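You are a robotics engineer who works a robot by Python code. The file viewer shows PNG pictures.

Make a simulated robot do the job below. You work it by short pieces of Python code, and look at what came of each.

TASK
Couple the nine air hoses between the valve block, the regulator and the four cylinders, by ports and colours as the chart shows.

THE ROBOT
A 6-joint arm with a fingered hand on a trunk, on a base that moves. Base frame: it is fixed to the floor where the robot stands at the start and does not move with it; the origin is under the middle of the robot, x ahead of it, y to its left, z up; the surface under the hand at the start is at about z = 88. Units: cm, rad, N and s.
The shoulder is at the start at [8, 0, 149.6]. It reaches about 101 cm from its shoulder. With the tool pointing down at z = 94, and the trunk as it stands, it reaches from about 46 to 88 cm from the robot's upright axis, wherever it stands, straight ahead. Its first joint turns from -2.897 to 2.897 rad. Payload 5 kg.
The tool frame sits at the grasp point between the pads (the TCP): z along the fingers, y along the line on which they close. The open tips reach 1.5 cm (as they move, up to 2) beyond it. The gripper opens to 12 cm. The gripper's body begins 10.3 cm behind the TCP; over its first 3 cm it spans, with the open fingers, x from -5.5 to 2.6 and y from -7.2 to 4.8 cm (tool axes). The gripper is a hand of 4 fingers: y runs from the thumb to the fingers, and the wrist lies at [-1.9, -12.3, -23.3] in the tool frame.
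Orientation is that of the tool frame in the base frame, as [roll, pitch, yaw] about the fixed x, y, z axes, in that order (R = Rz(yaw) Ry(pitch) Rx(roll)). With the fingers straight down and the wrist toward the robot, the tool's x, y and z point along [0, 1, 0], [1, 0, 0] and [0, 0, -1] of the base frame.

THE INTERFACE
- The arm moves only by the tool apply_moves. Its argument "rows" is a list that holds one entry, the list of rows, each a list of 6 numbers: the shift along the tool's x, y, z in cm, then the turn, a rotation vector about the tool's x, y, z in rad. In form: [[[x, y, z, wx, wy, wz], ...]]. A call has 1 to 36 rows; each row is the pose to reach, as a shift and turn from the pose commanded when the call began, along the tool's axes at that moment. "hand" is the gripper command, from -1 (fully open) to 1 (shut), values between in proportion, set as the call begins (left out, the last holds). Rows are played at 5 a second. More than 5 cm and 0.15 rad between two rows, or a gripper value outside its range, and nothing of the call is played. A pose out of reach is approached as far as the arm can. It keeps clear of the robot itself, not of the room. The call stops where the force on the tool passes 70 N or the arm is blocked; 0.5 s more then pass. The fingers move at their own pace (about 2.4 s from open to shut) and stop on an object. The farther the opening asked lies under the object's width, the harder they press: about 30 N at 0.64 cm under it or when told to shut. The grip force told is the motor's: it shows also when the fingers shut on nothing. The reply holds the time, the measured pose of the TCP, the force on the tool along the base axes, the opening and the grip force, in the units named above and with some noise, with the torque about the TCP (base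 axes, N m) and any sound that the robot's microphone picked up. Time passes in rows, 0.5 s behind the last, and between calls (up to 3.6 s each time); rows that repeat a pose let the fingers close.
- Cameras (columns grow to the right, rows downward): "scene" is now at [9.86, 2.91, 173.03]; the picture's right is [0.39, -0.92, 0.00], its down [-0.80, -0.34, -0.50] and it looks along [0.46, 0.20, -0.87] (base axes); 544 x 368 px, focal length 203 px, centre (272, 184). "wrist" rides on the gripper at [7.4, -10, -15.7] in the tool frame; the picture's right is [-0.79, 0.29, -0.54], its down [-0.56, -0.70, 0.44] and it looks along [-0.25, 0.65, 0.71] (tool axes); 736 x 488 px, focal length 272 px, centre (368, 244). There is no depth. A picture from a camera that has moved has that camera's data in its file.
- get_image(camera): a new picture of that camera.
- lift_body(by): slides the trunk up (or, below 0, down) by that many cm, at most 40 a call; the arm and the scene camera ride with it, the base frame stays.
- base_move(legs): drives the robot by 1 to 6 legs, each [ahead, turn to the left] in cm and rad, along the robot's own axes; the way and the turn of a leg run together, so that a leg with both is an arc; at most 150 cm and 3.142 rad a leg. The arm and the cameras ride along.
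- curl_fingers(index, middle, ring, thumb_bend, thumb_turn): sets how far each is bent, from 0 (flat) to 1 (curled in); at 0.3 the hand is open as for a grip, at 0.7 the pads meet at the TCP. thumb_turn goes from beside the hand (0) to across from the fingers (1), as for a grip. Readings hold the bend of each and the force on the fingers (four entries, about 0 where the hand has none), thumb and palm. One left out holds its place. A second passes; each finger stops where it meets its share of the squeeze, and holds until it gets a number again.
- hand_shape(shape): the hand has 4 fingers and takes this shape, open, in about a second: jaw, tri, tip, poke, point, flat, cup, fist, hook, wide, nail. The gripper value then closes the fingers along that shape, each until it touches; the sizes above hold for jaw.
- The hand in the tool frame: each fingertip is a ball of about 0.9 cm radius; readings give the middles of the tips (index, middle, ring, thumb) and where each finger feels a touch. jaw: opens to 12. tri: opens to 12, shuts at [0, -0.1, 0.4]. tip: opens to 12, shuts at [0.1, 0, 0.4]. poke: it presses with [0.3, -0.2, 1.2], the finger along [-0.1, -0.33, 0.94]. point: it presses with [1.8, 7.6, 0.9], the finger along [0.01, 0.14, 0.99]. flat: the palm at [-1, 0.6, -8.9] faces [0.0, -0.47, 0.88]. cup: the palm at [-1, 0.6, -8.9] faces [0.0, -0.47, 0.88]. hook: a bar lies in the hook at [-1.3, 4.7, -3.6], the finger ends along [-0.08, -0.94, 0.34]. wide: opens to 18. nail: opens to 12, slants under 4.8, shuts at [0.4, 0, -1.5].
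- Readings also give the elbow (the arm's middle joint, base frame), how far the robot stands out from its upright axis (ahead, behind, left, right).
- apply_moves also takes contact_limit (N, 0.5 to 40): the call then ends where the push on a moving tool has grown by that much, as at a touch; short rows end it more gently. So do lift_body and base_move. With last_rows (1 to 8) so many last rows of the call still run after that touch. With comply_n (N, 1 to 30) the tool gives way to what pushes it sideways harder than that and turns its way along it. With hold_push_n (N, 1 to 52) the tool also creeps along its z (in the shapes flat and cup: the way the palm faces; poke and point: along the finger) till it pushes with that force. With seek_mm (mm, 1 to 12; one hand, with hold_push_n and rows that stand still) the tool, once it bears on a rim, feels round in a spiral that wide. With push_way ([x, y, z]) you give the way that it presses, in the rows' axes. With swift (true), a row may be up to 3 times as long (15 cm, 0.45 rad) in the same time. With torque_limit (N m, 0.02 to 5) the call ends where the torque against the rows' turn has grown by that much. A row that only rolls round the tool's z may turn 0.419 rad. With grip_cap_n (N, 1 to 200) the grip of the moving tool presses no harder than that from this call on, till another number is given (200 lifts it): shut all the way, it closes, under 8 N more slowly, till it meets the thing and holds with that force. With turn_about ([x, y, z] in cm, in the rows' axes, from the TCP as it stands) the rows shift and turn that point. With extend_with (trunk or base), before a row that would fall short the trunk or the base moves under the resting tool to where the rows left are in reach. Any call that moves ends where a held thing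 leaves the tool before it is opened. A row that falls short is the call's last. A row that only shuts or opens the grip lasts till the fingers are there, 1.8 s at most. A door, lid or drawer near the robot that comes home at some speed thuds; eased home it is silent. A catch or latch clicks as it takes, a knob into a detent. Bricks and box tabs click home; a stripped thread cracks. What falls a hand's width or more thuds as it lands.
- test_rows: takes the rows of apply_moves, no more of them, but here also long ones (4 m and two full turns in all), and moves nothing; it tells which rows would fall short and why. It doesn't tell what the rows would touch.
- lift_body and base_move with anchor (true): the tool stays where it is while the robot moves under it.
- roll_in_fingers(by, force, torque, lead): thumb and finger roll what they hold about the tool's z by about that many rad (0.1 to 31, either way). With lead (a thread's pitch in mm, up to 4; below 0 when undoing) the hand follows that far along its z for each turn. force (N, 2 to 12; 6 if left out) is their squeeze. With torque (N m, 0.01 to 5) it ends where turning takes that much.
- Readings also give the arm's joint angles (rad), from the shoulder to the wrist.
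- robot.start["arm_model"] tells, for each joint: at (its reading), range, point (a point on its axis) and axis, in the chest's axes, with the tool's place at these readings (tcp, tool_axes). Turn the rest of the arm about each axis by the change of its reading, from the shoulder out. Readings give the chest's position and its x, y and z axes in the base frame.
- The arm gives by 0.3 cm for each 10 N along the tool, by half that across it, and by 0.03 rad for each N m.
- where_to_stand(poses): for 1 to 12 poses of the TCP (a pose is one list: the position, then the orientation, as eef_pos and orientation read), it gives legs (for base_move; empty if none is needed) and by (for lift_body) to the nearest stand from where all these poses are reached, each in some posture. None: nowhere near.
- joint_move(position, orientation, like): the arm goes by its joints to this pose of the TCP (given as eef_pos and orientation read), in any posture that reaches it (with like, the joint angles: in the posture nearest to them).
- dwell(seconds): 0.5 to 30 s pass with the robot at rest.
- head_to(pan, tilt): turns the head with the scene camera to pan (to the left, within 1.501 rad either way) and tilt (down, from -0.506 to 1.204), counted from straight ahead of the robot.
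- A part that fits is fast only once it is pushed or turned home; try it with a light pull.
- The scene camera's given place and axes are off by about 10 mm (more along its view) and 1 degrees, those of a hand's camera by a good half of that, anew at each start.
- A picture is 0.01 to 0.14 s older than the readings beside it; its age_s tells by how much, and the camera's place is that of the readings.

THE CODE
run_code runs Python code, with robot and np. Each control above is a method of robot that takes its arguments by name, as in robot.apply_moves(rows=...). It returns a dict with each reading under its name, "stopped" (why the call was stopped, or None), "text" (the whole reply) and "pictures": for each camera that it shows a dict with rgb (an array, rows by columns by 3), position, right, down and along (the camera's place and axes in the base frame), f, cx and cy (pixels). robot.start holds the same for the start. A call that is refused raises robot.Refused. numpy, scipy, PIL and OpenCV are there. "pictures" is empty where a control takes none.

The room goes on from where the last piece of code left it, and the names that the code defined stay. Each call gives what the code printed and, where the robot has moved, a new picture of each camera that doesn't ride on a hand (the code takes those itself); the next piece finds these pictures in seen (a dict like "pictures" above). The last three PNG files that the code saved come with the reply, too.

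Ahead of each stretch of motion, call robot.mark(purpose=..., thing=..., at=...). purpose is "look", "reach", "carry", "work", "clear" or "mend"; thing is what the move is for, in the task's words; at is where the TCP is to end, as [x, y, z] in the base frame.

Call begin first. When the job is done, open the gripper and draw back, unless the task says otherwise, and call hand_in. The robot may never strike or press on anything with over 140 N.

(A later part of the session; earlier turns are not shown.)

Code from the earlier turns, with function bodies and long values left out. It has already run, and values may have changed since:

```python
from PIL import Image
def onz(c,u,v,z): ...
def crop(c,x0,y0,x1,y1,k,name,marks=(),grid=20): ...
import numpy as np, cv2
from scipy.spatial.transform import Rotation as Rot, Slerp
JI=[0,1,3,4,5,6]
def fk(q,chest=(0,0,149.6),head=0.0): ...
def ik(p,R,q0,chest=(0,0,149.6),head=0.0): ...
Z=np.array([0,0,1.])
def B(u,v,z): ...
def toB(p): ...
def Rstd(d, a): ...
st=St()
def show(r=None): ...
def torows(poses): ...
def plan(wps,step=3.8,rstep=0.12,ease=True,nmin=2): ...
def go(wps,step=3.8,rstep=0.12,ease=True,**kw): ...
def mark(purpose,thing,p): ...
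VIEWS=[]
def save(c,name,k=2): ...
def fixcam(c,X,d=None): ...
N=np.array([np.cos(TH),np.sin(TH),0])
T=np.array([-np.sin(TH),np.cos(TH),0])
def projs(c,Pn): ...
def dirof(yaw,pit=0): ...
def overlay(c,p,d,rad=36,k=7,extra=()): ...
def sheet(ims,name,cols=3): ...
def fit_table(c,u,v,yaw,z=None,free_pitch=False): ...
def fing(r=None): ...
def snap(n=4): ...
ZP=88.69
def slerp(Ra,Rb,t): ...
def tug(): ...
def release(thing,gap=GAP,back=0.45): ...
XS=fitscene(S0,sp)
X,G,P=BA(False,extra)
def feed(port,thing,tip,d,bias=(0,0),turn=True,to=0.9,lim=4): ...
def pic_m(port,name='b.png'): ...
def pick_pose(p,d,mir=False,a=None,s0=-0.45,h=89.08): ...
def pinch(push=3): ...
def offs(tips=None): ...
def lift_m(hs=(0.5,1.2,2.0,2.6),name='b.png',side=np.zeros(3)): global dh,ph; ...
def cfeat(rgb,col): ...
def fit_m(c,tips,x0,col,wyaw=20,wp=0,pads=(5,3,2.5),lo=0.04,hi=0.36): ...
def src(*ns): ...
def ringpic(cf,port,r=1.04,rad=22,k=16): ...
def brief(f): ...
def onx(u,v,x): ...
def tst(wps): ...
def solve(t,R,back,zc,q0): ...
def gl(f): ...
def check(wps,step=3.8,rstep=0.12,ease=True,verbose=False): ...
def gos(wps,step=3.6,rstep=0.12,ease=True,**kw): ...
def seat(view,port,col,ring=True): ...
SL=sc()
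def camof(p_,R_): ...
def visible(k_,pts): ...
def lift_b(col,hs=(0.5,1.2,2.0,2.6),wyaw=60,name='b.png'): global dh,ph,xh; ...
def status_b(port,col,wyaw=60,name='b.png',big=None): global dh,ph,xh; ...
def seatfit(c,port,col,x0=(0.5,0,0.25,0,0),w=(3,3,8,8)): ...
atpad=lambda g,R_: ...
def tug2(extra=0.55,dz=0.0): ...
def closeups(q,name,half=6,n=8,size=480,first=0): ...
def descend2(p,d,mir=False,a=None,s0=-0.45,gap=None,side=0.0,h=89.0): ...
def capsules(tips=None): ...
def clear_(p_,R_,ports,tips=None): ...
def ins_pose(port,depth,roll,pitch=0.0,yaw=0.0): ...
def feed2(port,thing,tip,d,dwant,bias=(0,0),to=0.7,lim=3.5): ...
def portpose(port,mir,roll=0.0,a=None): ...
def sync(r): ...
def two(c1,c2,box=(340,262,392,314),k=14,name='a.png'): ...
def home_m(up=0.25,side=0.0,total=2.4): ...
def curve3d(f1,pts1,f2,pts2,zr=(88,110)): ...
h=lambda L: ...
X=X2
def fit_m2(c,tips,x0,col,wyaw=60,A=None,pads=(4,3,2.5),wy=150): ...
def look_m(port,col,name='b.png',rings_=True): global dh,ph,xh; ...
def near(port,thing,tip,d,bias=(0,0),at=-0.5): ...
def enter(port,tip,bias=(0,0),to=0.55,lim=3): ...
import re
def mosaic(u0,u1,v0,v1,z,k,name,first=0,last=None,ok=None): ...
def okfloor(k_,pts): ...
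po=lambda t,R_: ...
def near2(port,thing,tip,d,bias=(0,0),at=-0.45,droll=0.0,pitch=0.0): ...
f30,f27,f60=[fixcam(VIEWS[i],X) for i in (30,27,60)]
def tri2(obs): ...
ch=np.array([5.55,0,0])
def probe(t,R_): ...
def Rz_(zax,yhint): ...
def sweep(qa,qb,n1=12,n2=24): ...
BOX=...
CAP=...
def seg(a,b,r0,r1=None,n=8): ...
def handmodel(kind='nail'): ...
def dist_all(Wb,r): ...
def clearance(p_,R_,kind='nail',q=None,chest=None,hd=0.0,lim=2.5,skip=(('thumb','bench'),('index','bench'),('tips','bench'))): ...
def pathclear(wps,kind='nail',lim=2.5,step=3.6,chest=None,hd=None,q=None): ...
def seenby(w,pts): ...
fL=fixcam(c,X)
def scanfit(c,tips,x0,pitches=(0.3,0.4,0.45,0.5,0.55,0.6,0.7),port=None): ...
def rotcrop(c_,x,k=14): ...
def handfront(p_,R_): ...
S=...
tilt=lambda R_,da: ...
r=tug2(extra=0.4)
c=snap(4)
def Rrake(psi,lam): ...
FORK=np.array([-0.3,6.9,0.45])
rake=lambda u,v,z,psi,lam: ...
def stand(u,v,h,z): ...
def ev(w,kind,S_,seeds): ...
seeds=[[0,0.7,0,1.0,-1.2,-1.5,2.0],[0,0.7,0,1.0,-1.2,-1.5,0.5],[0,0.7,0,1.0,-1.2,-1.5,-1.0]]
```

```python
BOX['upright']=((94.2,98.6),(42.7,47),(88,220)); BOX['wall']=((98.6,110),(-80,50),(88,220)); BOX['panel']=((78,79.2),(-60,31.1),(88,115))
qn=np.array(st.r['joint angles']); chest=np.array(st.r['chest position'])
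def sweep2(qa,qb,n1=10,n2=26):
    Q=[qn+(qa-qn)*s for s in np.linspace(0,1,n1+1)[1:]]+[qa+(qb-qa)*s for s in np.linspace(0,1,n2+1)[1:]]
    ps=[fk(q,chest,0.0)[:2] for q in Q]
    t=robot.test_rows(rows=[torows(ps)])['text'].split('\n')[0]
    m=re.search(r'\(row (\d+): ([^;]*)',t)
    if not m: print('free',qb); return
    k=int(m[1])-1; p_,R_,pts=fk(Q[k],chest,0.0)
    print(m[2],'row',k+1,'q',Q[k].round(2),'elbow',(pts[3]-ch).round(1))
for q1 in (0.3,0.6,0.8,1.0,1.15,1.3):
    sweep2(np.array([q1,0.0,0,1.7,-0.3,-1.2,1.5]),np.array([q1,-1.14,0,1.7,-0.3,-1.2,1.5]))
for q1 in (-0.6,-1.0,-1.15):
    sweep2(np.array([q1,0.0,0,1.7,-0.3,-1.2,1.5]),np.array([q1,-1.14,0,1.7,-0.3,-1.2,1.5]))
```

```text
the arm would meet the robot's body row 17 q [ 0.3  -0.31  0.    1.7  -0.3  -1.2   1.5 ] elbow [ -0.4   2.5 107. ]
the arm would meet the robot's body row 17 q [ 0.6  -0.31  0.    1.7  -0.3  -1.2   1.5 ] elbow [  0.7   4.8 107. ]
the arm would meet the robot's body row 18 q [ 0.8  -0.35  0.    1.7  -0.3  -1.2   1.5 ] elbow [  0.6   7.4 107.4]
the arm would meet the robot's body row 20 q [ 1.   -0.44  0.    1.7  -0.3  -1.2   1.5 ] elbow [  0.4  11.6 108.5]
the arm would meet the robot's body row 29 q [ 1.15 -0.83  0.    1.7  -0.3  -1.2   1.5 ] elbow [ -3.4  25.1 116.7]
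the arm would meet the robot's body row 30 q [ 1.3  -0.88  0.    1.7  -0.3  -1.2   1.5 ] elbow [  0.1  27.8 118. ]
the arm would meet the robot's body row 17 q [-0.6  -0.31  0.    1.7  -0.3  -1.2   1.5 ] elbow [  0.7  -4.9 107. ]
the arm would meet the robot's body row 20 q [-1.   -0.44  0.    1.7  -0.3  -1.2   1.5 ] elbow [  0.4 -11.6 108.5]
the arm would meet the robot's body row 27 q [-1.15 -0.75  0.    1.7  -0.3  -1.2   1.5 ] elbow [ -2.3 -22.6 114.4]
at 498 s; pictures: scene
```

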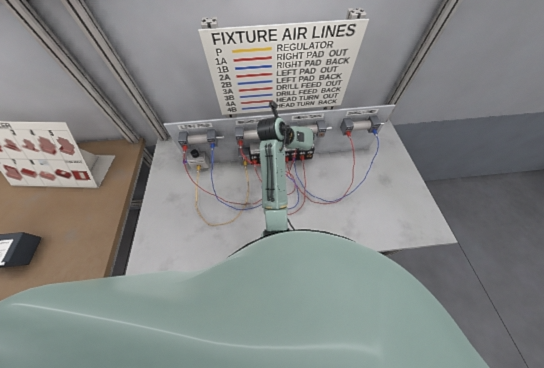

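```python
_hm=handmodel
TIPY,TIPZ=8.96,0.13
def handmodel(kind='nail'):
    o=_hm('nail' if kind=='nail' else 'x')
    if kind=='rake':
        o['body']=np.r_[seg((0.7,-4,-13),(0.7,3,-8.5),2.2,2.0),seg((-3.8,-4,-13),(-3.6,3,-8.5),2.2,2.0),seg((0.3,-4.5,-11),(2.5,-4.5,-8),2.2,1.5)]
        o['thumb']=seg((2.5,-4.5,-8),(6,1,-5),1.3,1.0)
        m=np.array([4+(TIPY-4)*0.65+0.3,-7.5+(TIPZ+7.5)*0.55])
        o['others']=np.r_[seg((0.8,4,-7.5),(0.8,*m),1.1),seg((-3.6,4,-7.8),(-3.6,m[0],m[1]-0.3),1.1)]
        o['tips']=np.concatenate([seg((x,m[0],m[1]+dz),(x,TIPY,TIPZ+dz),1.0,0.9) for x,dz in ((0.8,0),(-1.4,0),(-3.6,-0.45))])
    return o
FORK=np.array([-0.3,TIPY,TIPZ])
soft_=('LPohose','LPohose2','LPbhose','LPbhose2','Yhose')
def score(w,kind,S_,q0):
    q,e=ik(*w,np.array(q0,float),S_[0],S_[1])
    if e>0.02 or q[3]<0.45 or q[5]<-1.93: return -9,q,[]
    cl=clearance(*w,kind,q,S_[0],S_[1],lim=4.0,skip=(('thumb','bench'),('index','bench'),('others','bench')) if kind=='nail' else (('tips','bench'),))
    return min([v+(2 if b in soft_ else 0) for v,a,b in cl]+[4]),q,cl[:4]
for sa in ((19,9.5,0.9,128),(19,9.5,0.9,133),(15,11.5,1.0,126),(15,11.5,1.0,130),(11,13.8,1.1,122)):
    S_=stand(*sa); print(sa,'leg',round(np.hypot(32-sa[0],43.3-sa[1]),1))
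    for nm,kind,gen in (('rake0','rake',[((psi,lam),rake(89.5,13.4,89.3,psi,lam)) for psi in (0.08,0.14,0.2,0.26) for lam in (0.25,0.32,0.39,0.46)]),
                   ('rake1','rake',[((psi,lam),rake(90.2,23,89.3,psi,lam)) for psi in (0.15,0.25,0.35) for lam in (-0.15,-0.05,0.05,0.15)]),
                   ('pinch','nail',[((psi,a_),pick_pose(B(90.4,25.3,ZP),dirof(-np.pi/2-psi),True,a_,0.0)) for psi in (0.1,0.2,0.3) for a_ in (0.6,0.68,0.76)])):
        L=[(score(w,kind,S_,[0.5,0.8,0,0.8,-1.0,-1.7,1.6 if kind=='rake' else 0.3]),k_) for k_,w in gen]; L.sort(key=lambda a:-a[0][0]); (s_,q_,cl),k_=L[0]
        print('  ',nm,k_,s_,q_[JI].round(2),cl)
```

```text
(19, 9.5, 0.9, 128) leg 36.2
   rake0 (0.26, 0.32) 0.5 [ 0.5   0.66  1.21 -1.01 -1.85  1.39] [(0.5, 'body', 'panel'), (0.5, 'neck', 'panel'), (1.1, 'cam', 'upright'), (1.7, 'body', 'reg')]
   rake1 (0.35, 0.15) 1.5 [ 0.41  0.75  1.19 -0.85 -1.92  1.39] [(1.5, 'thumb', 'pipe3'), (2.0, 'body', 'panel'), (2.3, 'cam', 'upright'), (3.4, 'others', 'bench')]
   pinch (0.3, 0.6) 1.9 [ 0.5   0.66  1.29 -0.87 -1.6   0.32] [(1.8, 'fore', 'LPohose'), (1.8, 'fore', 'LPohose2'), (1.9, 'body', 'pipe3'), (2.0, 'thumb', 'pipe3')]
(19, 9.5, 0.9, 133) leg 36.2
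   rake0 (0.26, 0.32) 0.5 [ 0.5   0.64  1.1  -0.99 -1.78  1.5 ] [(0.5, 'body', 'panel'), (0.5, 'neck', 'panel'), (1.1, 'cam', 'upright'), (1.6, 'fore', 'LPohose')]
   rake1 (0.35, 0.05) 1.5 [ 0.45  0.72  1.16 -0.73 -1.87  1.45] [(1.5, 'cam', 'upright'), (2.0, 'body', 'panel'), (2.4, 'thumb', 'pipe3'), (3.5, 'others', 'bench')]
   pinch (0.3, 0.6) 1.9 [ 0.5   0.63  1.19 -0.87 -1.51  0.42] [(1.6, 'fore', 'LPohose'), (1.6, 'fore', 'LPohose2'), (1.9, 'body', 'pipe3'), (2.0, 'thumb', 'pipe3')]
(15, 11.5, 1.0, 126) leg 36.1
   rake0 (0.26, 0.32) 0.5 [ 0.67  0.78  1.06 -0.99 -1.78  1.39] [(0.5, 'body', 'panel'), (0.5, 'neck', 'panel'), (1.1, 'cam', 'upright'), (1.7, 'body', 'reg')]
   rake1 (0.35, 0.05) 1.5 [ 0.61  0.87  1.08 -0.74 -1.88  1.35] [(1.5, 'cam', 'upright'), (2.0, 'body', 'panel'), (2.4, 'thumb', 'pipe3'), (3.5, 'others', 'bench')]
   pinch (0.3, 0.6) 1.9 [ 0.67  0.77  1.14 -0.85 -1.52  0.31] [(1.9, 'body', 'pipe3'), (2.0, 'thumb', 'pipe3'), (2.1, 'index', 'wall'), (2.4, 'body', 'wall')]
(15, 11.5, 1.0, 130) leg 36.1
   rake0 (0.26, 0.32) 0.5 [ 0.67  0.76  0.97 -0.98 -1.72  1.48] [(0.5, 'body', 'panel'), (0.5, 'neck', 'panel'), (1.1, 'cam', 'upright'), (1.7, 'body', 'reg')]
   rake1 (0.35, 0.05) 1.5 [ 0.61  0.84  1.01 -0.72 -1.81  1.41] [(1.5, 'cam', 'upright'), (2.0, 'body', 'panel'), (2.4, 'thumb', 'pipe3'), (3.5, 'others', 'bench')]
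   pinch (0.3, 0.6) 1.9 [ 0.67  0.75  1.06 -0.86 -1.46  0.39] [(1.9, 'body', 'pipe3'), (2.0, 'thumb', 'pipe3'), (2.1, 'index', 'wall'), (2.4, 'body', 'wall')]
(11, 13.8, 1.1, 122) leg 36.2
   rake0 (0.26, 0.32) 0.5 [ 0.83  0.93  0.88 -0.98 -1.72  1.38] [(0.5, 'body', 'panel'), (0.5, 'neck', 'panel'), (1.1, 'cam', 'upright'), (1.7, 'body', 'reg')]
   rake1 (0.35, 0.05) 1.5 [ 0.77  1.02  0.89 -0.72 -1.81  1.33] [(1.5, 'cam', 'upright'), (2.0, 'body', 'panel'), (2.4, 'thumb', 'pipe3'), (3.5, 'others', 'bench')]
   pinch (0.3, 0.6) 1.9 [ 0.83  0.92  0.97 -0.83 -1.47  0.3 ] [(1.9, 'body', 'pipe3'), (2.0, 'thumb', 'pipe3'), (2.1, 'index', 'wall'), (2.4, 'body', 'wall')]
at 498 s; pictures: none, as the robot has not moved
```

```python
def Rr3(psi,lam,rho):
    R_=Rrake(psi,lam); ax=R_@np.array([0.05,0.674,0.738]); return R_ if rho==0 else Rot.from_rotvec(ax*rho).as_matrix()@R_
def Rtop(psi,lam,tau): return Rot.from_rotvec(Z*psi).as_matrix()@Rot.from_rotvec(T*tau).as_matrix()@Rrake(0,lam)
TIPY,TIPZ=10.5,-0.55; FORK=np.array([-0.3,TIPY,TIPZ])
for sa in ((22,7,0.4,156),(22,7,0.4,152),(19,9.5,0.9,152),(24,6,0.1,156)):
    S_=stand(*sa); print(sa,'leg',round(np.hypot(32-sa[0],43.3-sa[1]),1))
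    for nm,u_,v_ in (('top0',89.5,13.4),('top1',90.2,23)):
        L=[]
        for psi in (-0.3,0,0.3,0.5):
            for lam in (-0.75,-0.65,-0.55):
                for tau in (0,-0.05,-0.1):
                    R_=Rtop(psi,lam,tau); w=(B(u_,v_,89.3)-R_@FORK,R_)
                    L.append((score(w,'rake',S_,[0.3,0.9,0,0.6,-0.2,-1.3,1.6]),(psi,lam,tau),w))
        L.sort(key=lambda a:-a[0][0]); (s_,q_,cl),k_,w=L[0]
        print('  ',nm,k_,s_,q_[JI].round(2),toB(fk(q_,*S_)[2][5]).round(1),cl)
TIPY,TIPZ=8.96,0.13; FORK=np.array([-0.3,TIPY,TIPZ]); S_=stand(15,11.5,1.0,128)
for rho in (-0.6,-0.3,0.3,0.6):
    L=[]
    for psi in (0.02,0.08,0.14,0.2):
        for lam in (0.25,0.32,0.39,0.46):
            R_=Rr3(psi,lam,rho); w=(B(89.5,13.4,89.3)-R_@FORK,R_); L.append((score(w,'rake',S_,[0.5,0.8,0,0.8,-1.0,-1.7,1.6]),(psi,lam),w))
    L.sort(key=lambda a:-a[0][0]); (s_,q_,cl),k_,w=L[0]; print('rho',rho,k_,s_,toB(w[1][:,0]).round(2),q_[JI].round(2),toB(fk(q_,*S_)[2][5]).round(1),cl)
```

```text
(22, 7, 0.4, 156) leg 37.7
   top0 (0.5, -0.65, 0) 1.1 [ 0.29  0.5   1.16  0.   -1.66  1.18] [ 86.   16.5 121.2] [(1.1, 'fore', 'panel'), (2.9, 'cam', 'wall'), (2.9, 'fore', 'chart'), (3.1, 'body', 'panel')]
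   top1 (0.5, -0.65, 0) 1.5 [ 0.13  0.57  1.03  0.   -1.6   1.34] [ 86.7  26.1 121.2] [(1.5, 'fore', 'panel'), (2.2, 'cam', 'wall'), (3.8, 'body', 'panel'), (3.9, 'neck', 'panel')]
(22, 7, 0.4, 152) leg 37.7
   top0 (0, -0.75, -0.1) 0.1 [ 0.32  0.46  1.34  0.1  -1.69  1.66] [ 84.7  14.6 121.2] [(0.1, 'fore', 'panel'), (1.1, 'cam', 'wall'), (1.5, 'fore', 'chart'), (2.2, 'wrist', 'post')]
   top1 (0.5, -0.75, 0) 0.5 [ 0.18  0.6   1.11  0.1  -1.74  1.31] [ 88.2  23.2 121.5] [(0.5, 'fore', 'panel'), (0.8, 'cam', 'wall'), (3.7, 'thumb', 'wall'), (3.8, 'others', 'bench')]
(19, 9.5, 0.9, 152) leg 36.2
   top0 (0.3, -0.75, -0.05) 1.2 [ 0.94  0.66  1.    0.12 -1.65  1.24] [ 86.   13.6 121.4] [(1.2, 'fore', 'chart'), (1.2, 'fore', 'panel'), (1.2, 'wrist', 'post'), (1.3, 'cam', 'wall')]
   top1 (0.5, -0.75, -0.05) 1.4 [ 0.79  0.69  0.94  0.12 -1.62  1.18] [ 86.8  22.5 121.4] [(1.4, 'fore', 'panel'), (2.1, 'cam', 'wall'), (3.9, 'body', 'panel'), (3.9, 'others', 'bench')]
(24, 6, 0.1, 156) leg 38.1
   top0 (0, -0.75, -0.1) 0.7 [-0.05  0.39  1.33  0.09 -1.61  1.72] [ 84.7  14.6 121.2] [(0.7, 'fore', 'panel'), (1.0, 'fore', 'chart'), (1.1, 'cam', 'wall'), (2.1, 'fore', 'post')]
   top1 (0.5, -0.65, 0) 1.1 [-0.24  0.53  1.11  0.   -1.64  1.41] [ 86.7  26.1 121.2] [(1.1, 'fore', 'panel'), (2.2, 'cam', 'wall'), (3.8, 'body', 'panel'), (3.9, 'neck', 'panel')]
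rho -0.6 (0.14, 0.25) 0.4 [ 0.78  0.41 -0.48] [ 0.69  0.89  0.83 -0.96 -1.84  0.95] [ 84.3  39.3 106.8] [(0.4, 'thumb', 'bench'), (1.5, 'fore', 'panel'), (1.6, 'cam', 'upright'), (2.3, 'neck', 'panel')]
rho -0.3 (0.2, 0.32) 1.0 [ 0.91  0.33 -0.26] [ 0.67  0.83  0.9  -1.   -1.79  1.21] [ 82.4  40.1 104.9] [(1.0, 'cam', 'upright'), (1.0, 'thumb', 'bench'), (1.4, 'body', 'panel'), (1.4, 'neck', 'panel')]
rho 0.3 (0.2, 0.25) 1.3 [0.97 0.03 0.25] [ 0.68  0.83  0.96 -0.91 -1.76  1.77] [ 82.6  38.9 106.7] [(1.3, 'cam', 'upright'), (1.6, 'fore', 'panel'), (1.8, 'body', 'panel'), (1.9, 'neck', 'panel')]
rho 0.6 (0.2, 0.25) 1.6 [ 0.87 -0.15  0.47] [ 0.68  0.83  0.96 -0.9  -1.73  2.07] [ 82.6  38.9 106.7] [(1.6, 'fore', 'panel'), (1.7, 'others', 'bench'), (2.1, 'neck', 'panel'), (2.2, 'body', 'panel')]
at 498 s; pictures: none, as the robot has not moved
```

```python
BOX['wall']=((98.8,110),(-80,50),(88,220))
TIPY,TIPZ=10.5,-0.55; FORK=np.array([-0.3,TIPY,TIPZ])
for sa in ((19,9.5,0.9),(17.5,9.5,0.8),(16.5,8,0.75),(17,4,0.5)):
    S_=stand(*sa,155.5); print(sa,'leg',round(np.hypot(32-sa[0],43.3-sa[1]),1))
    for nm,u_,v_ in (('top0',89.5,13.4),('top1',89.8,23)):
      for psi in (0.2,0.4):
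        L=[]
        for lam in (-0.8,-0.72,-0.65,-0.58):
            for tau in (0,-0.04,-0.08):
                R_=Rtop(psi,lam,tau); w=(B(u_,v_,89.3)-R_@FORK,R_)
                L.append((score(w,'rake',S_,[0.5,0.9,0,0.6,-0.0,-1.3,1.4]),(psi,lam,tau),w))
        L.sort(key=lambda a:-a[0][0]); (s_,q_,cl),k_,w=L[0]
        print('  ',nm,k_,s_,q_[JI].round(2),toB(fk(q_,*S_)[2][5]).round(1),cl)
    for zt in (132,138):
        w=pick_pose(B(90.0,25.3,ZP),dirof(-np.pi/2-0.25),True,0.62,0.0); s_,q_,cl=score(w,'nail',stand(*sa,zt),[0.5,0.8,0,0.8,-1.0,-1.7,0.3]); print('   pinch',zt,s_,q_[JI].round(2),cl)
```

```text
(19, 9.5, 0.9) leg 36.2
   top0 (0.2, -0.72, -0.08) 1.8 [ 0.92  0.63  0.95  0.09 -1.52  1.35] [ 85.   14.7 121.2] [(1.8, 'fore', 'panel'), (2.0, 'cam', 'wall'), (2.2, 'fore', 'chart'), (2.3, 'wrist', 'post')]
   top0 (0.4, -0.65, 0) 2.0 [ 0.88  0.68  0.86  0.   -1.54  1.19] [ 86.3  16.8 121.2] [(2.0, 'cam', 'wall'), (2.0, 'fore', 'panel'), (3.3, 'body', 'panel'), (3.4, 'others', 'post')]
   top1 (0.2, -0.72, -0.08) 1.7 [ 0.76  0.66  0.89  0.08 -1.48  1.5 ] [ 85.3  24.3 121.2] [(1.7, 'cam', 'wall'), (1.9, 'fore', 'panel'), (3.0, 'body', 'panel'), (3.0, 'neck', 'panel')]
   top1 (0.4, -0.8, -0.08) 2.1 [ 0.82  0.68  0.86  0.17 -1.51  1.24] [ 86.1  21.  121.3] [(2.1, 'fore', 'panel'), (2.2, 'cam', 'wall'), (3.3, 'body', 'panel'), (3.5, 'neck', 'panel')]
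   pinch 132 1.8 [ 0.5   0.61  1.26 -0.87 -1.51  0.35] [(1.8, 'fore', 'LPohose'), (1.8, 'fore', 'LPohose2'), (1.8, 'neck', 'panel'), (1.9, 'body', 'pipe3')]
   pinch 138 1.8 [ 0.5   0.59  1.11 -0.89 -1.41  0.47] [(1.8, 'neck', 'panel'), (1.9, 'body', 'pipe3'), (2.1, 'thumb', 'pipe3'), (2.3, 'fore', 'LPohose')]
(17.5, 9.5, 0.8) leg 36.8
   top0 (0.2, -0.72, -0.08) 1.9 [ 0.81  0.66  0.89  0.09 -1.49  1.35] [ 85.   14.7 121.2] [(1.9, 'fore', 'panel'), (2.0, 'cam', 'wall'), (2.2, 'fore', 'chart'), (2.3, 'wrist', 'post')]
   top0 (0.4, -0.65, 0) 2.0 [ 0.78  0.71  0.79  0.   -1.51  1.2 ] [ 86.3  16.8 121.2] [(2.0, 'cam', 'wall'), (2.3, 'fore', 'panel'), (3.3, 'body', 'panel'), (3.4, 'others', 'post')]
   top1 (0.2, -0.65, -0.08) 1.9 [ 0.62  0.7   0.82  0.01 -1.43  1.55] [ 84.8  26.5 121. ] [(1.9, 'fore', 'panel'), (2.0, 'cam', 'wall'), (2.6, 'neck', 'panel'), (2.7, 'body', 'panel')]
   top1 (0.4, -0.8, -0.08) 2.2 [ 0.71  0.72  0.79  0.17 -1.48  1.24] [ 86.1  21.  121.3] [(2.2, 'cam', 'wall'), (2.3, 'fore', 'panel'), (3.3, 'body', 'panel'), (3.5, 'neck', 'panel')]
   pinch 132 1.8 [ 0.4   0.64  1.2  -0.88 -1.5   0.37] [(1.7, 'fore', 'LPohose'), (1.7, 'fore', 'LPohose2'), (1.8, 'neck', 'panel'), (1.9, 'body', 'pipe3')]
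   pinch 138 1.8 [ 0.4   0.62  1.05 -0.89 -1.4   0.5 ] [(1.8, 'neck', 'panel'), (1.9, 'body', 'pipe3'), (2.1, 'thumb', 'pipe3'), (2.5, 'fore', 'LPohose')]
(16.5, 8, 0.75) leg 38.6
   top0 (0.2, -0.72, -0.08) 2.0 [ 0.73  0.69  0.84  0.09 -1.46  1.38] [ 85.   14.7 121.2] [(2.0, 'cam', 'wall'), (2.0, 'fore', 'chart'), (2.1, 'fore', 'panel'), (2.3, 'wrist', 'post')]
   top0 (0.4, -0.65, -0.04) 2.1 [ 0.7   0.7   0.82  0.02 -1.48  1.21] [ 85.1  16.3 121.1] [(2.1, 'fore', 'panel'), (2.6, 'body', 'panel'), (2.6, 'neck', 'panel'), (3.1, 'cam', 'wall')]
   top1 (0.2, -0.65, -0.08) 2.0 [ 0.54  0.74  0.73  0.   -1.39  1.58] [ 84.8  26.5 121. ] [(2.0, 'cam', 'wall'), (2.2, 'fore', 'panel'), (2.6, 'neck', 'panel'), (2.7, 'body', 'panel')]
   top1 (0.4, -0.58, 0) 2.5 [ 0.52  0.82  0.58 -0.07 -1.39  1.41] [ 85.7  28.4 120.8] [(2.5, 'cam', 'wall'), (2.5, 'fore', 'panel'), (3.1, 'body', 'panel'), (3.2, 'neck', 'panel')]
   pinch 132 1.8 [ 0.33  0.68  1.13 -0.88 -1.49  0.41] [(1.2, 'fore', 'LPohose'), (1.2, 'fore', 'LPohose2'), (1.8, 'neck', 'panel'), (1.9, 'body', 'pipe3')]
   pinch 138 1.8 [ 0.33  0.67  0.97 -0.9  -1.39  0.54] [(1.8, 'neck', 'panel'), (1.9, 'body', 'pipe3'), (2.1, 'thumb', 'pipe3'), (2.4, 'fore', 'LPohose')]
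(17, 4, 0.5) leg 42.1
   top0 (0.2, -0.65, -0.08) 1.6 [ 0.35  0.63  0.93  0.01 -1.49  1.52] [ 84.5  16.9 121. ] [(1.6, 'fore', 'panel'), (2.3, 'cam', 'wall'), (2.3, 'neck', 'panel'), (2.4, 'body', 'panel')]
   top0 (0.4, -0.65, 0) 2.0 [ 0.36  0.7   0.82  0.   -1.52  1.31] [ 86.3  16.8 121.2] [(2.0, 'cam', 'wall'), (2.2, 'fore', 'panel'), (2.9, 'fore', 'chart'), (3.3, 'body', 'panel')]
   top1 (0.2, -0.65, -0.08) 2.0 [ 0.2   0.73  0.75 -0.   -1.4   1.67] [ 84.8  26.5 121. ] [(2.0, 'cam', 'wall'), (2.1, 'fore', 'panel'), (2.6, 'neck', 'panel'), (2.7, 'body', 'panel')]
   top1 (0.4, -0.58, 0) 2.5 [ 0.18  0.81  0.59 -0.07 -1.4   1.5 ] [ 85.7  28.4 120.8] [(2.5, 'cam', 'wall'), (2.5, 'fore', 'panel'), (3.1, 'body', 'panel'), (3.2, 'neck', 'panel')]
   pinch 132 1.3 [-0.01  0.71  1.07 -0.91 -1.55  0.48] [(-0.7, 'fore', 'LPohose'), (-0.7, 'fore', 'LPohose2'), (1.8, 'neck', 'panel'), (1.9, 'body', 'pipe3')]
   pinch 138 1.8 [-0.01  0.71  0.9  -0.92 -1.44  0.62] [(1.0, 'fore', 'LPohose'), (1.5, 'fore', 'LPohose2'), (1.8, 'neck', 'panel'), (1.9, 'body', 'pipe3')]
at 498 s; pictures: none, as the robot has not moved
```

```python
def handmodel(kind='nail'):
    o=_hm('nail')
    if kind=='rake':
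        m=np.array([4+(TIPY-4)*0.6+0.3,-7.5+(TIPZ+7.5)*0.5]); o.pop('index')
        o['others']=np.r_[seg((0.8,4,-7.5),(0.8,*m),1.1),seg((-3.6,4,-7.8),(-3.6,6,-3.5),1.1),seg((-3.6,6,-3.5),(-3.6,3.5,0),1.0)]
        o['tips']=np.concatenate([seg((x,m[0],m[1]),(x,TIPY,TIPZ),1.0,0.9) for x in (0.8,-1.4)])
    return o
fork=lambda u,v,z,psi,lam,tau:(B(u,v,z)-Rtop(psi,lam,tau)@FORK,Rtop(psi,lam,tau))
SB=stand(16.5,8,0.742,155.5)
stg0=(B(66,14,114),Rstd(dirof(0.15),0.9)); stg=(stg0[0]+8.5*Z,stg0[1])
W=[fork(83,17,122,0.3,-0.5,-0.7),fork(90,16,112,0.35,-0.62,-0.33),fork(90,14,98,0.35,-0.65,-0.1),fork(89.5,13.4,89.3,0.35,-0.65,-0.02)]
sv=(st.p.copy(),st.R.copy()); q,e=ik(*stg,np.array([0.6,0.2,0,2.0,-0.3,-1.4,1.6]),*SB); print('staged',q[JI].round(2),e,toB(fk(q,*SB)[2][3]))
st.p,st.R=stg
for w in W: q,txt,cl=ev(w,'rake',SB,[q]); print(txt,cl)
q,e=ik(*stg,np.array([0.6,0.2,0,2.0,-0.3,-1.4,1.6]),*SB); pathclear(W,'rake',3.0,2.5,SB[0],SB[1],q)
Q=[]
for p_,R_ in plan(W,2.5): q,e=ik(p_,R_,q,*SB); Q.append(np.r_[q[JI],e])
print(np.array(Q).min(0).round(2),np.array(Q).max(0).round(2))
st.p,st.R=sv
wps0=[(st.p-0.8*N+2.6*Z,st.R),(B(66,-12,113),slerp(st.R,stg0[1],0.5)),stg0]; print(check(wps0))
```

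```text
staged [ 0.33 -0.16  2.49 -0.84 -1.59  1.79] 3.4887761878259346e-14 [ 20.03  12.36 114.69]
q [ 0.58  0.32  2.25 -0.06 -1.86  1.45] e 0.00 elbow [ 39.  16. 118.] wrist [ 60.1  19.4 144.6] []
q [ 0.68  0.58  1.65  0.07 -1.91  1.32] e 0.00 elbow [ 48.  15. 124.] wrist [ 77.   16.9 141.5] []
q [ 0.69  0.65  1.16  0.03 -1.71  1.28] e 0.00 elbow [ 50.  15. 125.] wrist [ 84.   16.5 129.6] [(2.4, 'body', 'panel')]
q [ 0.69  0.73  0.76  0.01 -1.47  1.27] e 0.00 elbow [ 52.  15. 128.] wrist [ 85.9  16.7 121.2] [(2.0, 'cam', 'wall'), (2.3, 'fore', 'panel')]
[(2.0, ('cam', 'wall'), 22), (2.3, ('body', 'panel'), 18), (2.3, ('fore', 'panel'), 22), (2.9, ('neck', 'panel'), 19)] 23
[ 0.33 -0.13  0.76 -0.82 -1.92  1.27  0.  ] [ 0.69  0.73  2.5   0.07 -1.47  1.77  0.  ]
rows 13 qmin [-1.23  0.18  1.88 -1.03 -1.74  1.51] qmax [-0.44  0.35  2.21 -0.56 -1.7   2.02] err 0.0 elbow zmin 108 umax 29
True
at 498 s; pictures: scene
```

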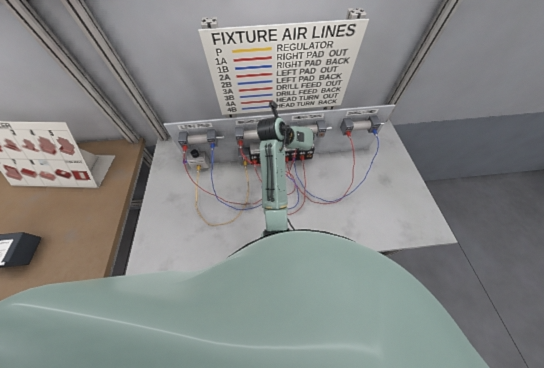

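```python
Rs=Rtop(0.25,-0.35,-0.85); stg0=(B(71,24,116),Rs); stg=(stg0[0]+8.5*Z,Rs)
q,txt,cl=ev(stg,'rake',SB,[[0.6,0.2,0,2.0,-0.3,-1.4,1.6]]); print(txt,cl,toB(stg[0]+Rs@FORK))
wps0=[(st.p-0.8*N+2.6*Z,st.R),(B(66.5,-10,113.5),slerp(st.R,Rs,0.4)),(B(68,12,116),slerp(st.R,Rs,0.85)),stg0]; pathclear(wps0)
if check(wps0) and q[3]<2.45:
    mark('reach','blue hose behind the panel',W[-1][0])
    r=go(wps0,step=4.0)
    r=robot.lift_body(by=8.5); sync(r); show()
```

```text
q [ 0.43  0.05  2.47 -0.34 -1.67  1.58] e 0.00 elbow [ 28.  15. 115.] wrist [ 49.9  22.3 140.3] [] [ 75.54  14.78 122.24]
[(1.0, ('thumb', 'HT'), 0), (1.2, ('index', 'HT'), 0), (1.7, ('thumb', 'RPcyl'), 0)] 16
rows 15 qmin [-1.14  0.24  1.89 -0.58 -1.81  1.46] qmax [-0.44  0.42  2.24 -0.46 -1.6   1.86] err 0.0 elbow zmin 108 umax 29
at 498 s; pictures: scene
```

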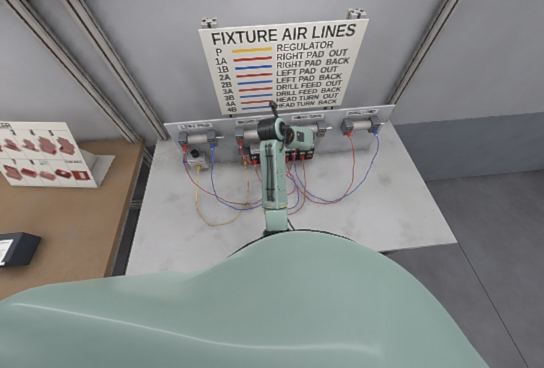

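```python
Rs=Rtop(0.25,-0.38,-0.75); stg0=(B(76,25,118.5),Rs); stg=(stg0[0]+8.5*Z,Rs)
q,txt,cl=ev(stg,'rake',SB,[[0.6,0.2,0,2.0,-0.3,-1.4,1.6]]); print(txt,cl,toB(stg[0]+Rs@FORK))
wps0=[(st.p-0.8*N+2.6*Z,st.R),(B(67.5,-10,114),slerp(st.R,Rs,0.45)),(B(71,13,118),slerp(st.R,Rs,0.9)),stg0]; pathclear(wps0)
if check(wps0) and q[3]<2.42:
    mark('reach','blue hose behind the panel',W[-1][0])
    r=go(wps0,step=4.0)
    r=robot.lift_body(by=8.5); sync(r); show()
```

```text
q [ 0.47  0.28  2.33 -0.29 -1.85  1.5 ] e 0.00 elbow [ 37.  17. 117.] wrist [ 56.6  22.9 144.8] [] [ 80.49  15.87 124.32]
[(1.0, ('thumb', 'HT'), 0), (1.2, ('index', 'HT'), 0), (1.7, ('thumb', 'RPcyl'), 0)] 17
rows 16 qmin [-1.08  0.29  1.73 -0.56 -1.87  1.44] qmax [-0.43  0.61  2.21 -0.42 -1.67  1.79] err 0.0 elbow zmin 109 umax 34
t 501.6 B [ 76.21  25.2  118.41] err [ 0.21  0.2  -0.09] rot 0.006 F [-0.67  0.02  0.  ] gap 2.46 ff 0.1 stop None {}
None [5.55, 0.0, 0.0] chest z 155.32 [ 76.06  25.19 126.86]
t 503.1 B [ 76.06  25.19 126.86] err [0. 0. 0.] rot 0.000 F [-0.36 -0.03  0.6 ] gap 2.46 ff 0.0 stop None {}
at 503 s; pictures: scene
```

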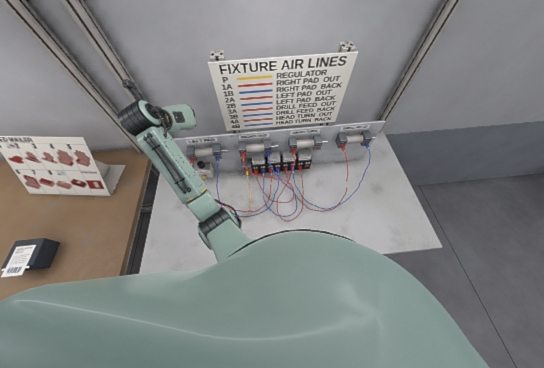

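```python
cBefore=snap(6)
r=robot.base_move(legs=[[0,1.242],[15.8,0]],anchor=True); sync(r); show(); print(r['joint angles'],toB(np.array(r['chest position'])),r['text'][-300:])
r=robot.head_to(pan=-0.45,tilt=1.0); st.r=r
c=snap(6)
W_=Image.new('RGB',(1472,488)); W_.paste(Image.fromarray(cBefore['rgb']),(0,0)); W_.paste(Image.fromarray(c['rgb']),(736,0)); W_.save('a.png')
print(toB(cBefore['tp']),toB(c['tp']))
```

```text
None [10.92, 14.71, 1.223] chest z 155.4 [ 76.1   25.14 126.65]
t 516.8 B [ 76.1   25.14 126.65] err [0. 0. 0.] rot 0.000 F [ 0.22 -0.01 -0.2 ] gap 2.46 ff 0.0 stop None {}
[0.445, 0.281, 0.0, 2.332, -0.291, -1.857, 1.51] [ 16.71   7.86 155.4 ] [24.33, 32.84, 117.42]
trunk travel left (down, up): [-83.3, 0.7]
robot x, y, heading: [10.92, 14.71, 1.223]
stands out: [57.2, 29.6, 33.8, 33.9]
chest position: [10.9, 14.91, 155.4]
chest axes: [[0.3389, 0.9408, -0.0004], [-0.9408, 0.3389, 0.0], [0.0001, 0.0003, 1.0]]
head pan, tilt: [0.403, 1.047]
[ 76.06  25.19 126.86] [ 76.07  25.11 126.68]
at 518 s; pictures: scene, a.png
```

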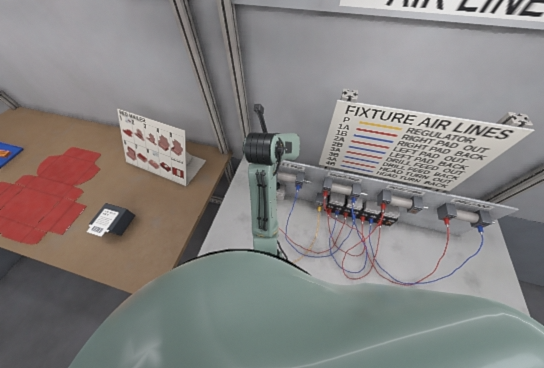

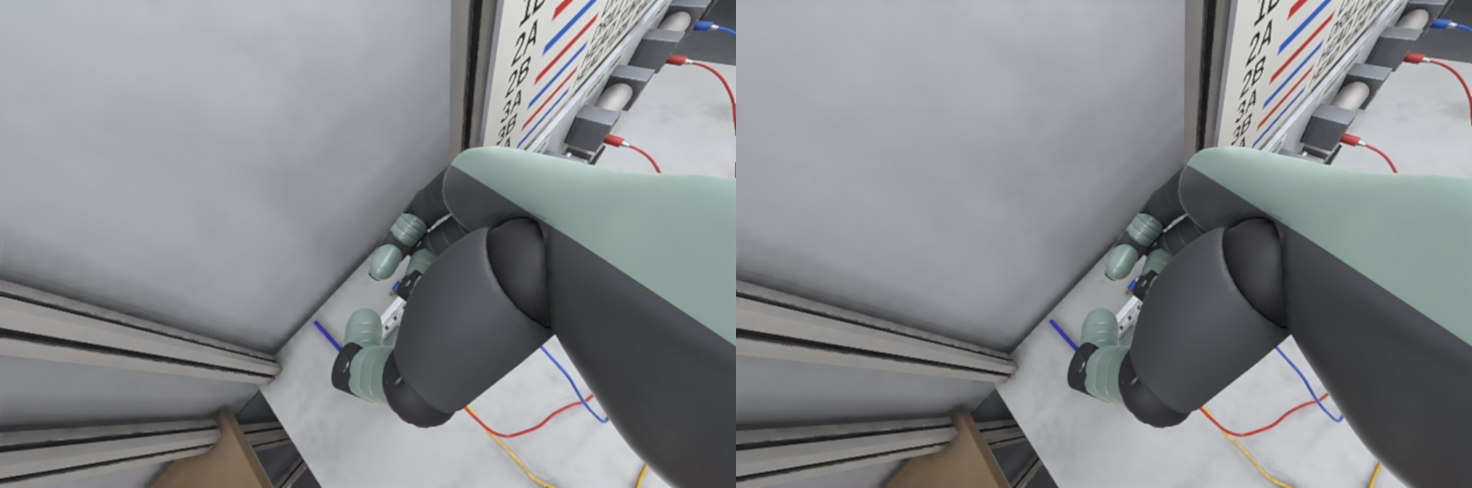

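```python
fa,fb2=fixcam(cBefore,X),fixcam(c,X)
g1=cv2.cvtColor(cBefore['rgb'],cv2.COLOR_RGB2GRAY); g2=cv2.cvtColor(c['rgb'],cv2.COLOR_RGB2GRAY)
for nm,q_ in dict(HTo=P['HTo']-2*N,DFo=P['DFo']-2*N,pipe=B(94.3,33.6,89.9),up=B(94.5,46.5,88)).items():
    a=projs(fa,[q_])[0]; b=projs(fb2,[q_])[0]; p1_,s_,_=cv2.calcOpticalFlowPyrLK(g1,g2,np.float32([a]),None,winSize=(21,21)); print(nm,a.round(0),'pred',(b-a).round(1),'seen',(p1_[0]-a).round(1))
r=robot.curl_fingers(index=0.08,middle=0.115,ring=0.5); st.r=r; st.log.append(r['text']); fing(); show()
c=snap(6); save(c,'a.png')
```

```text
HTo [619. 143.] pred [ 1.7 -1.8] seen [ 0.3 -0.8]
DFo [681.  61.] pred [ 3.3 -2.9] seen [ 1.7 -1.7]
pipe [321. 335.] pred [ 0.1 -1.9] seen [2.5 2.1]
up [278. 386.] pred [ 0.3 -2.3] seen [-0.  -1.6]
['bend: [0.45, 0.79, 0.81, 0.49, 1.0]', 'finger forces: [0.0, 0.0, 0.0, 0.0, 0.1, 0.0]', 'fingertips: [[0.96, 5.03, -0.29], [-1.32, 0.78, -2.72], [-3.53, 0.19, -3.65], [0.27, -2.27, -1.64]]']
t 519.6 B [ 76.07  25.1  126.67] err [-0.03 -0.04  0.02] rot 0.000 F [ 0.52 -0.51 -0.5 ] gap 5.97 ff 0.0 stop None {}
at 520 s; pictures: scene, a.png
```

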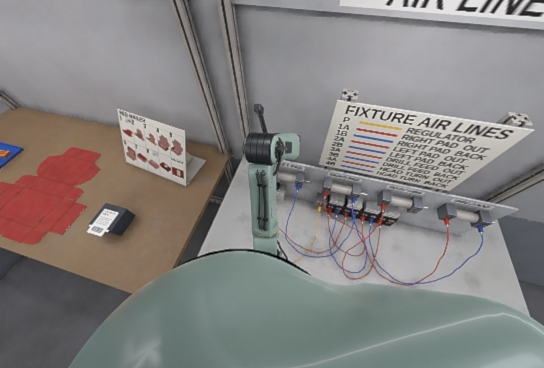

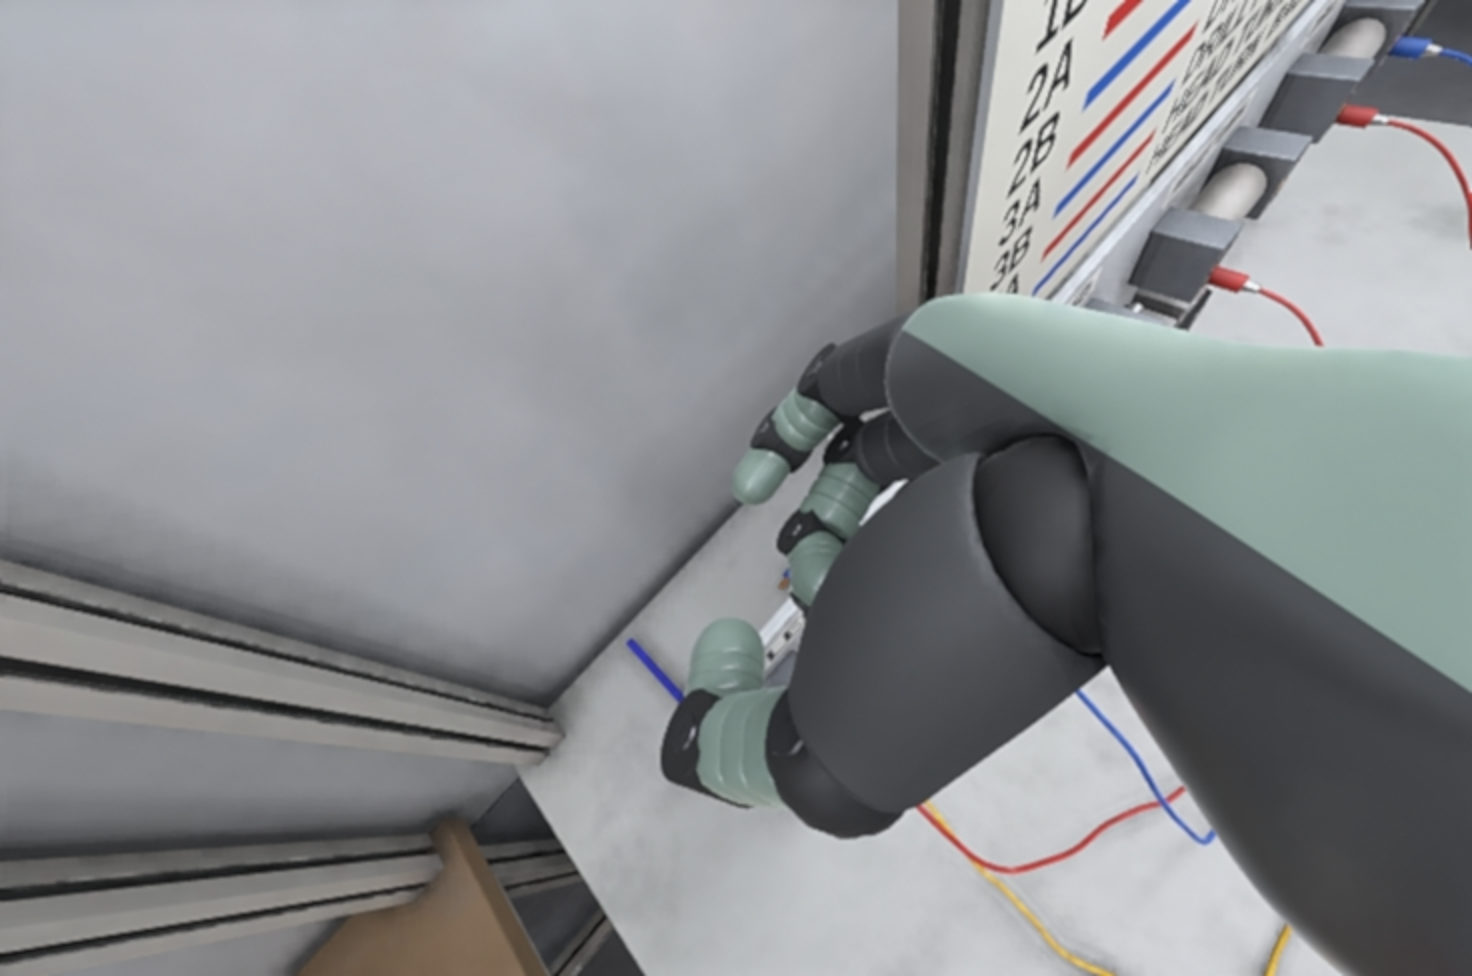

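```python
g_=robot.get_image(camera='wrist'); print([k for k in g_.keys()]); print(g_['text'][:900])
c=snap(4); save(c,'a.png')
```

```text
['stopped', 'text', 'taken', 'pictures']
taken
at 520 s; pictures: a.png
```

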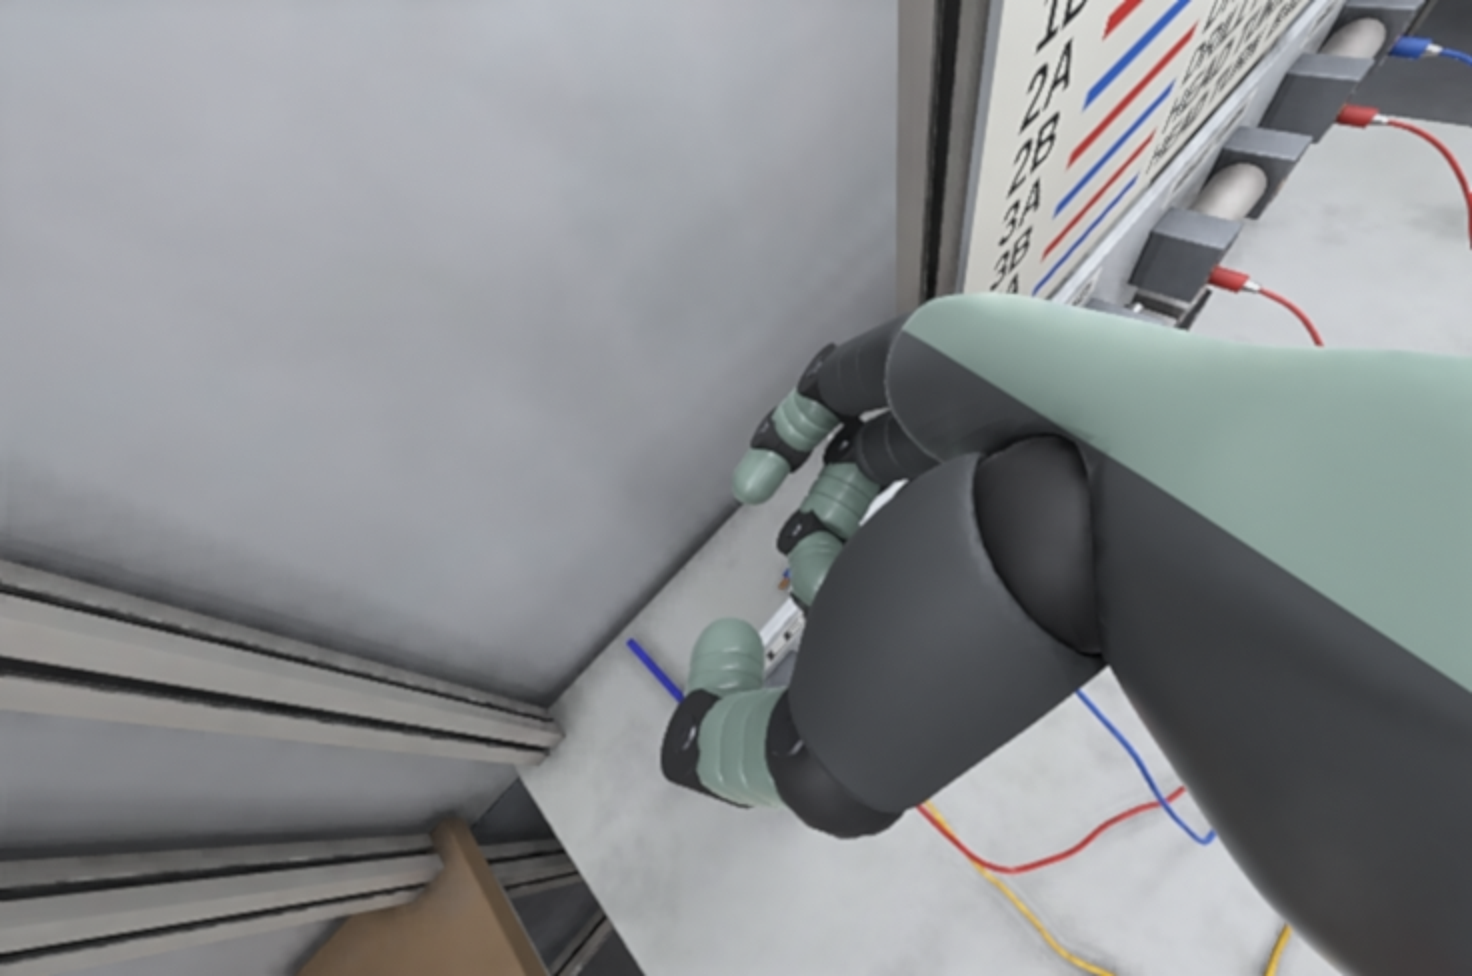

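```python
W=[fork(85,17,121.5,0.3,-0.5,-0.62),fork(90,16,111,0.35,-0.62,-0.31)]
pathclear(W,'rake',3.5,2.2)
if check(W,step=2.2,rstep=0.08):
    r=go(W,step=2.2,rstep=0.08); fing()
    c=snap(6); save(c,'a.png')
```

```text
[(3.3, ('others', 'panel'), 5)] 9
rows 10 qmin [ 0.46  0.3   1.63 -0.26 -1.95  1.33] qmax [ 0.65  0.58  2.31  0.06 -1.86  1.5 ] err 0.0 elbow zmin 117 umax 48
t 522.1 B [ 85.52  23.66 116.66] err [-0.09 -0.18  0.18] rot 0.004 F [-0.22  0.23 -0.2 ] gap 11.27 ff 0.1 stop None {}
['bend: [0.08, 0.24, 0.52, 0.5, 1.0]', 'finger forces: [0.0, 0.0, 0.0, 0.0, 0.1, 0.1]', 'fingertips: [[1.27, 10.42, -1.81], [-1.39, 8.38, -0.35], [-3.52, 3.78, -0.08], [0.27, -2.27, -1.64]]']
at 522 s; pictures: scene, a.png
```

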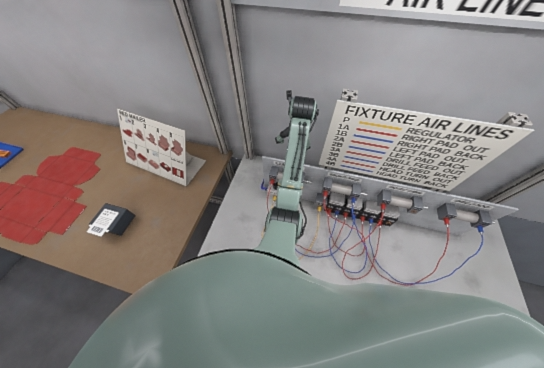

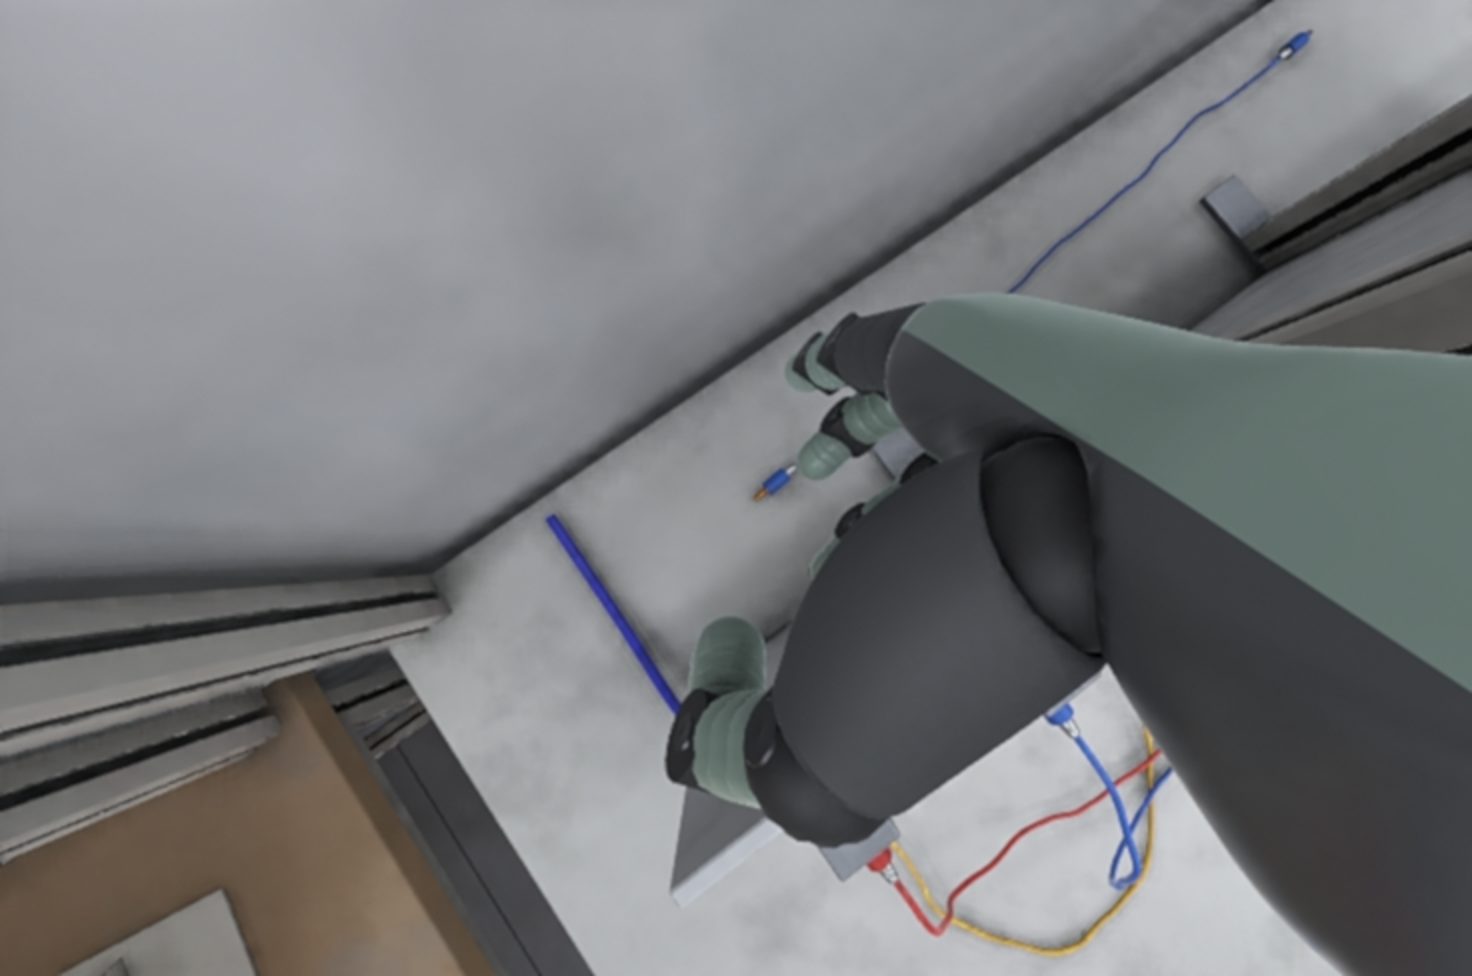

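```python
cW2=c; f2=fixcam(c,X); print('cam',toB(f2['position']))
p,d,xx,co=fit_table(f2,89.3,15.5,np.pi/2+0.1); print('plug',xx,co)
for nm,uv in dict(wall1=(225,281),wall2=(300,233),wall3=(380,176),wall4=(500,95),upA=(226,306),upB=(216,288),edge=(196,325),footA=(436,226),footB=(447,241)).items(): print(nm,toB(onz(f2,uv[0]+.5,uv[1]+.5,88.03)).round(1))
print('pipe end',tri2([(f2,276,259),(fL,427,158),(f27,508.5,99)]))
print('panel corner',tri2([(f2,340,452),(S,163.3,124.3),(fixcam(SL,XS),430.5,197)]),'back corner',toB(onz(f2,335.5,446,115)))
for uv in [(508,144),(530,120),(570,88),(598,59),(630,36),(648,21)]: print(toB(onz(f2,*uv,88.2)).round(1))
sheet([overlay(f2,p,d,rad=60,k=8)],'b.png')
```

```text
cam [ 87.14  22.93 134.96]
plug [89.38 15.56  1.63 -0.  ] 2.506365199192153
wall1 [99.8 42.1 88. ]
wall2 [99.3 27.2 88. ]
wall3 [99.6  9.8 88. ]
wall4 [ 99.4 -18.1  88. ]
upA [96.2 44.2 88. ]
upB [99.7 43.9 88. ]
edge [96.5 49.8 88. ]
footA [86.5  7.1 88. ]
footB [83.3  7.1 88. ]
pipe end (array([97.79, 32.91, 88.64]), [[0.3, 0.0], [0.5, -4.4], [0.1, 1.7]])
panel corner (array([ 78.22,  31.06, 114.6 ]), [[-0.1, -1.4], [-0.7, -0.4], [-0.4, -0.6]]) back corner [ 78.86  30.99 115.  ]
[ 91.1 -13.   88.2]
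[ 92.4 -19.4  88.2]
[ 93.  -29.9  88.2]
[ 94.5 -38.4  88.2]
[ 94.6 -47.   88.2]
[ 94.9 -52.3  88.2]
at 522 s; pictures: b.png
```

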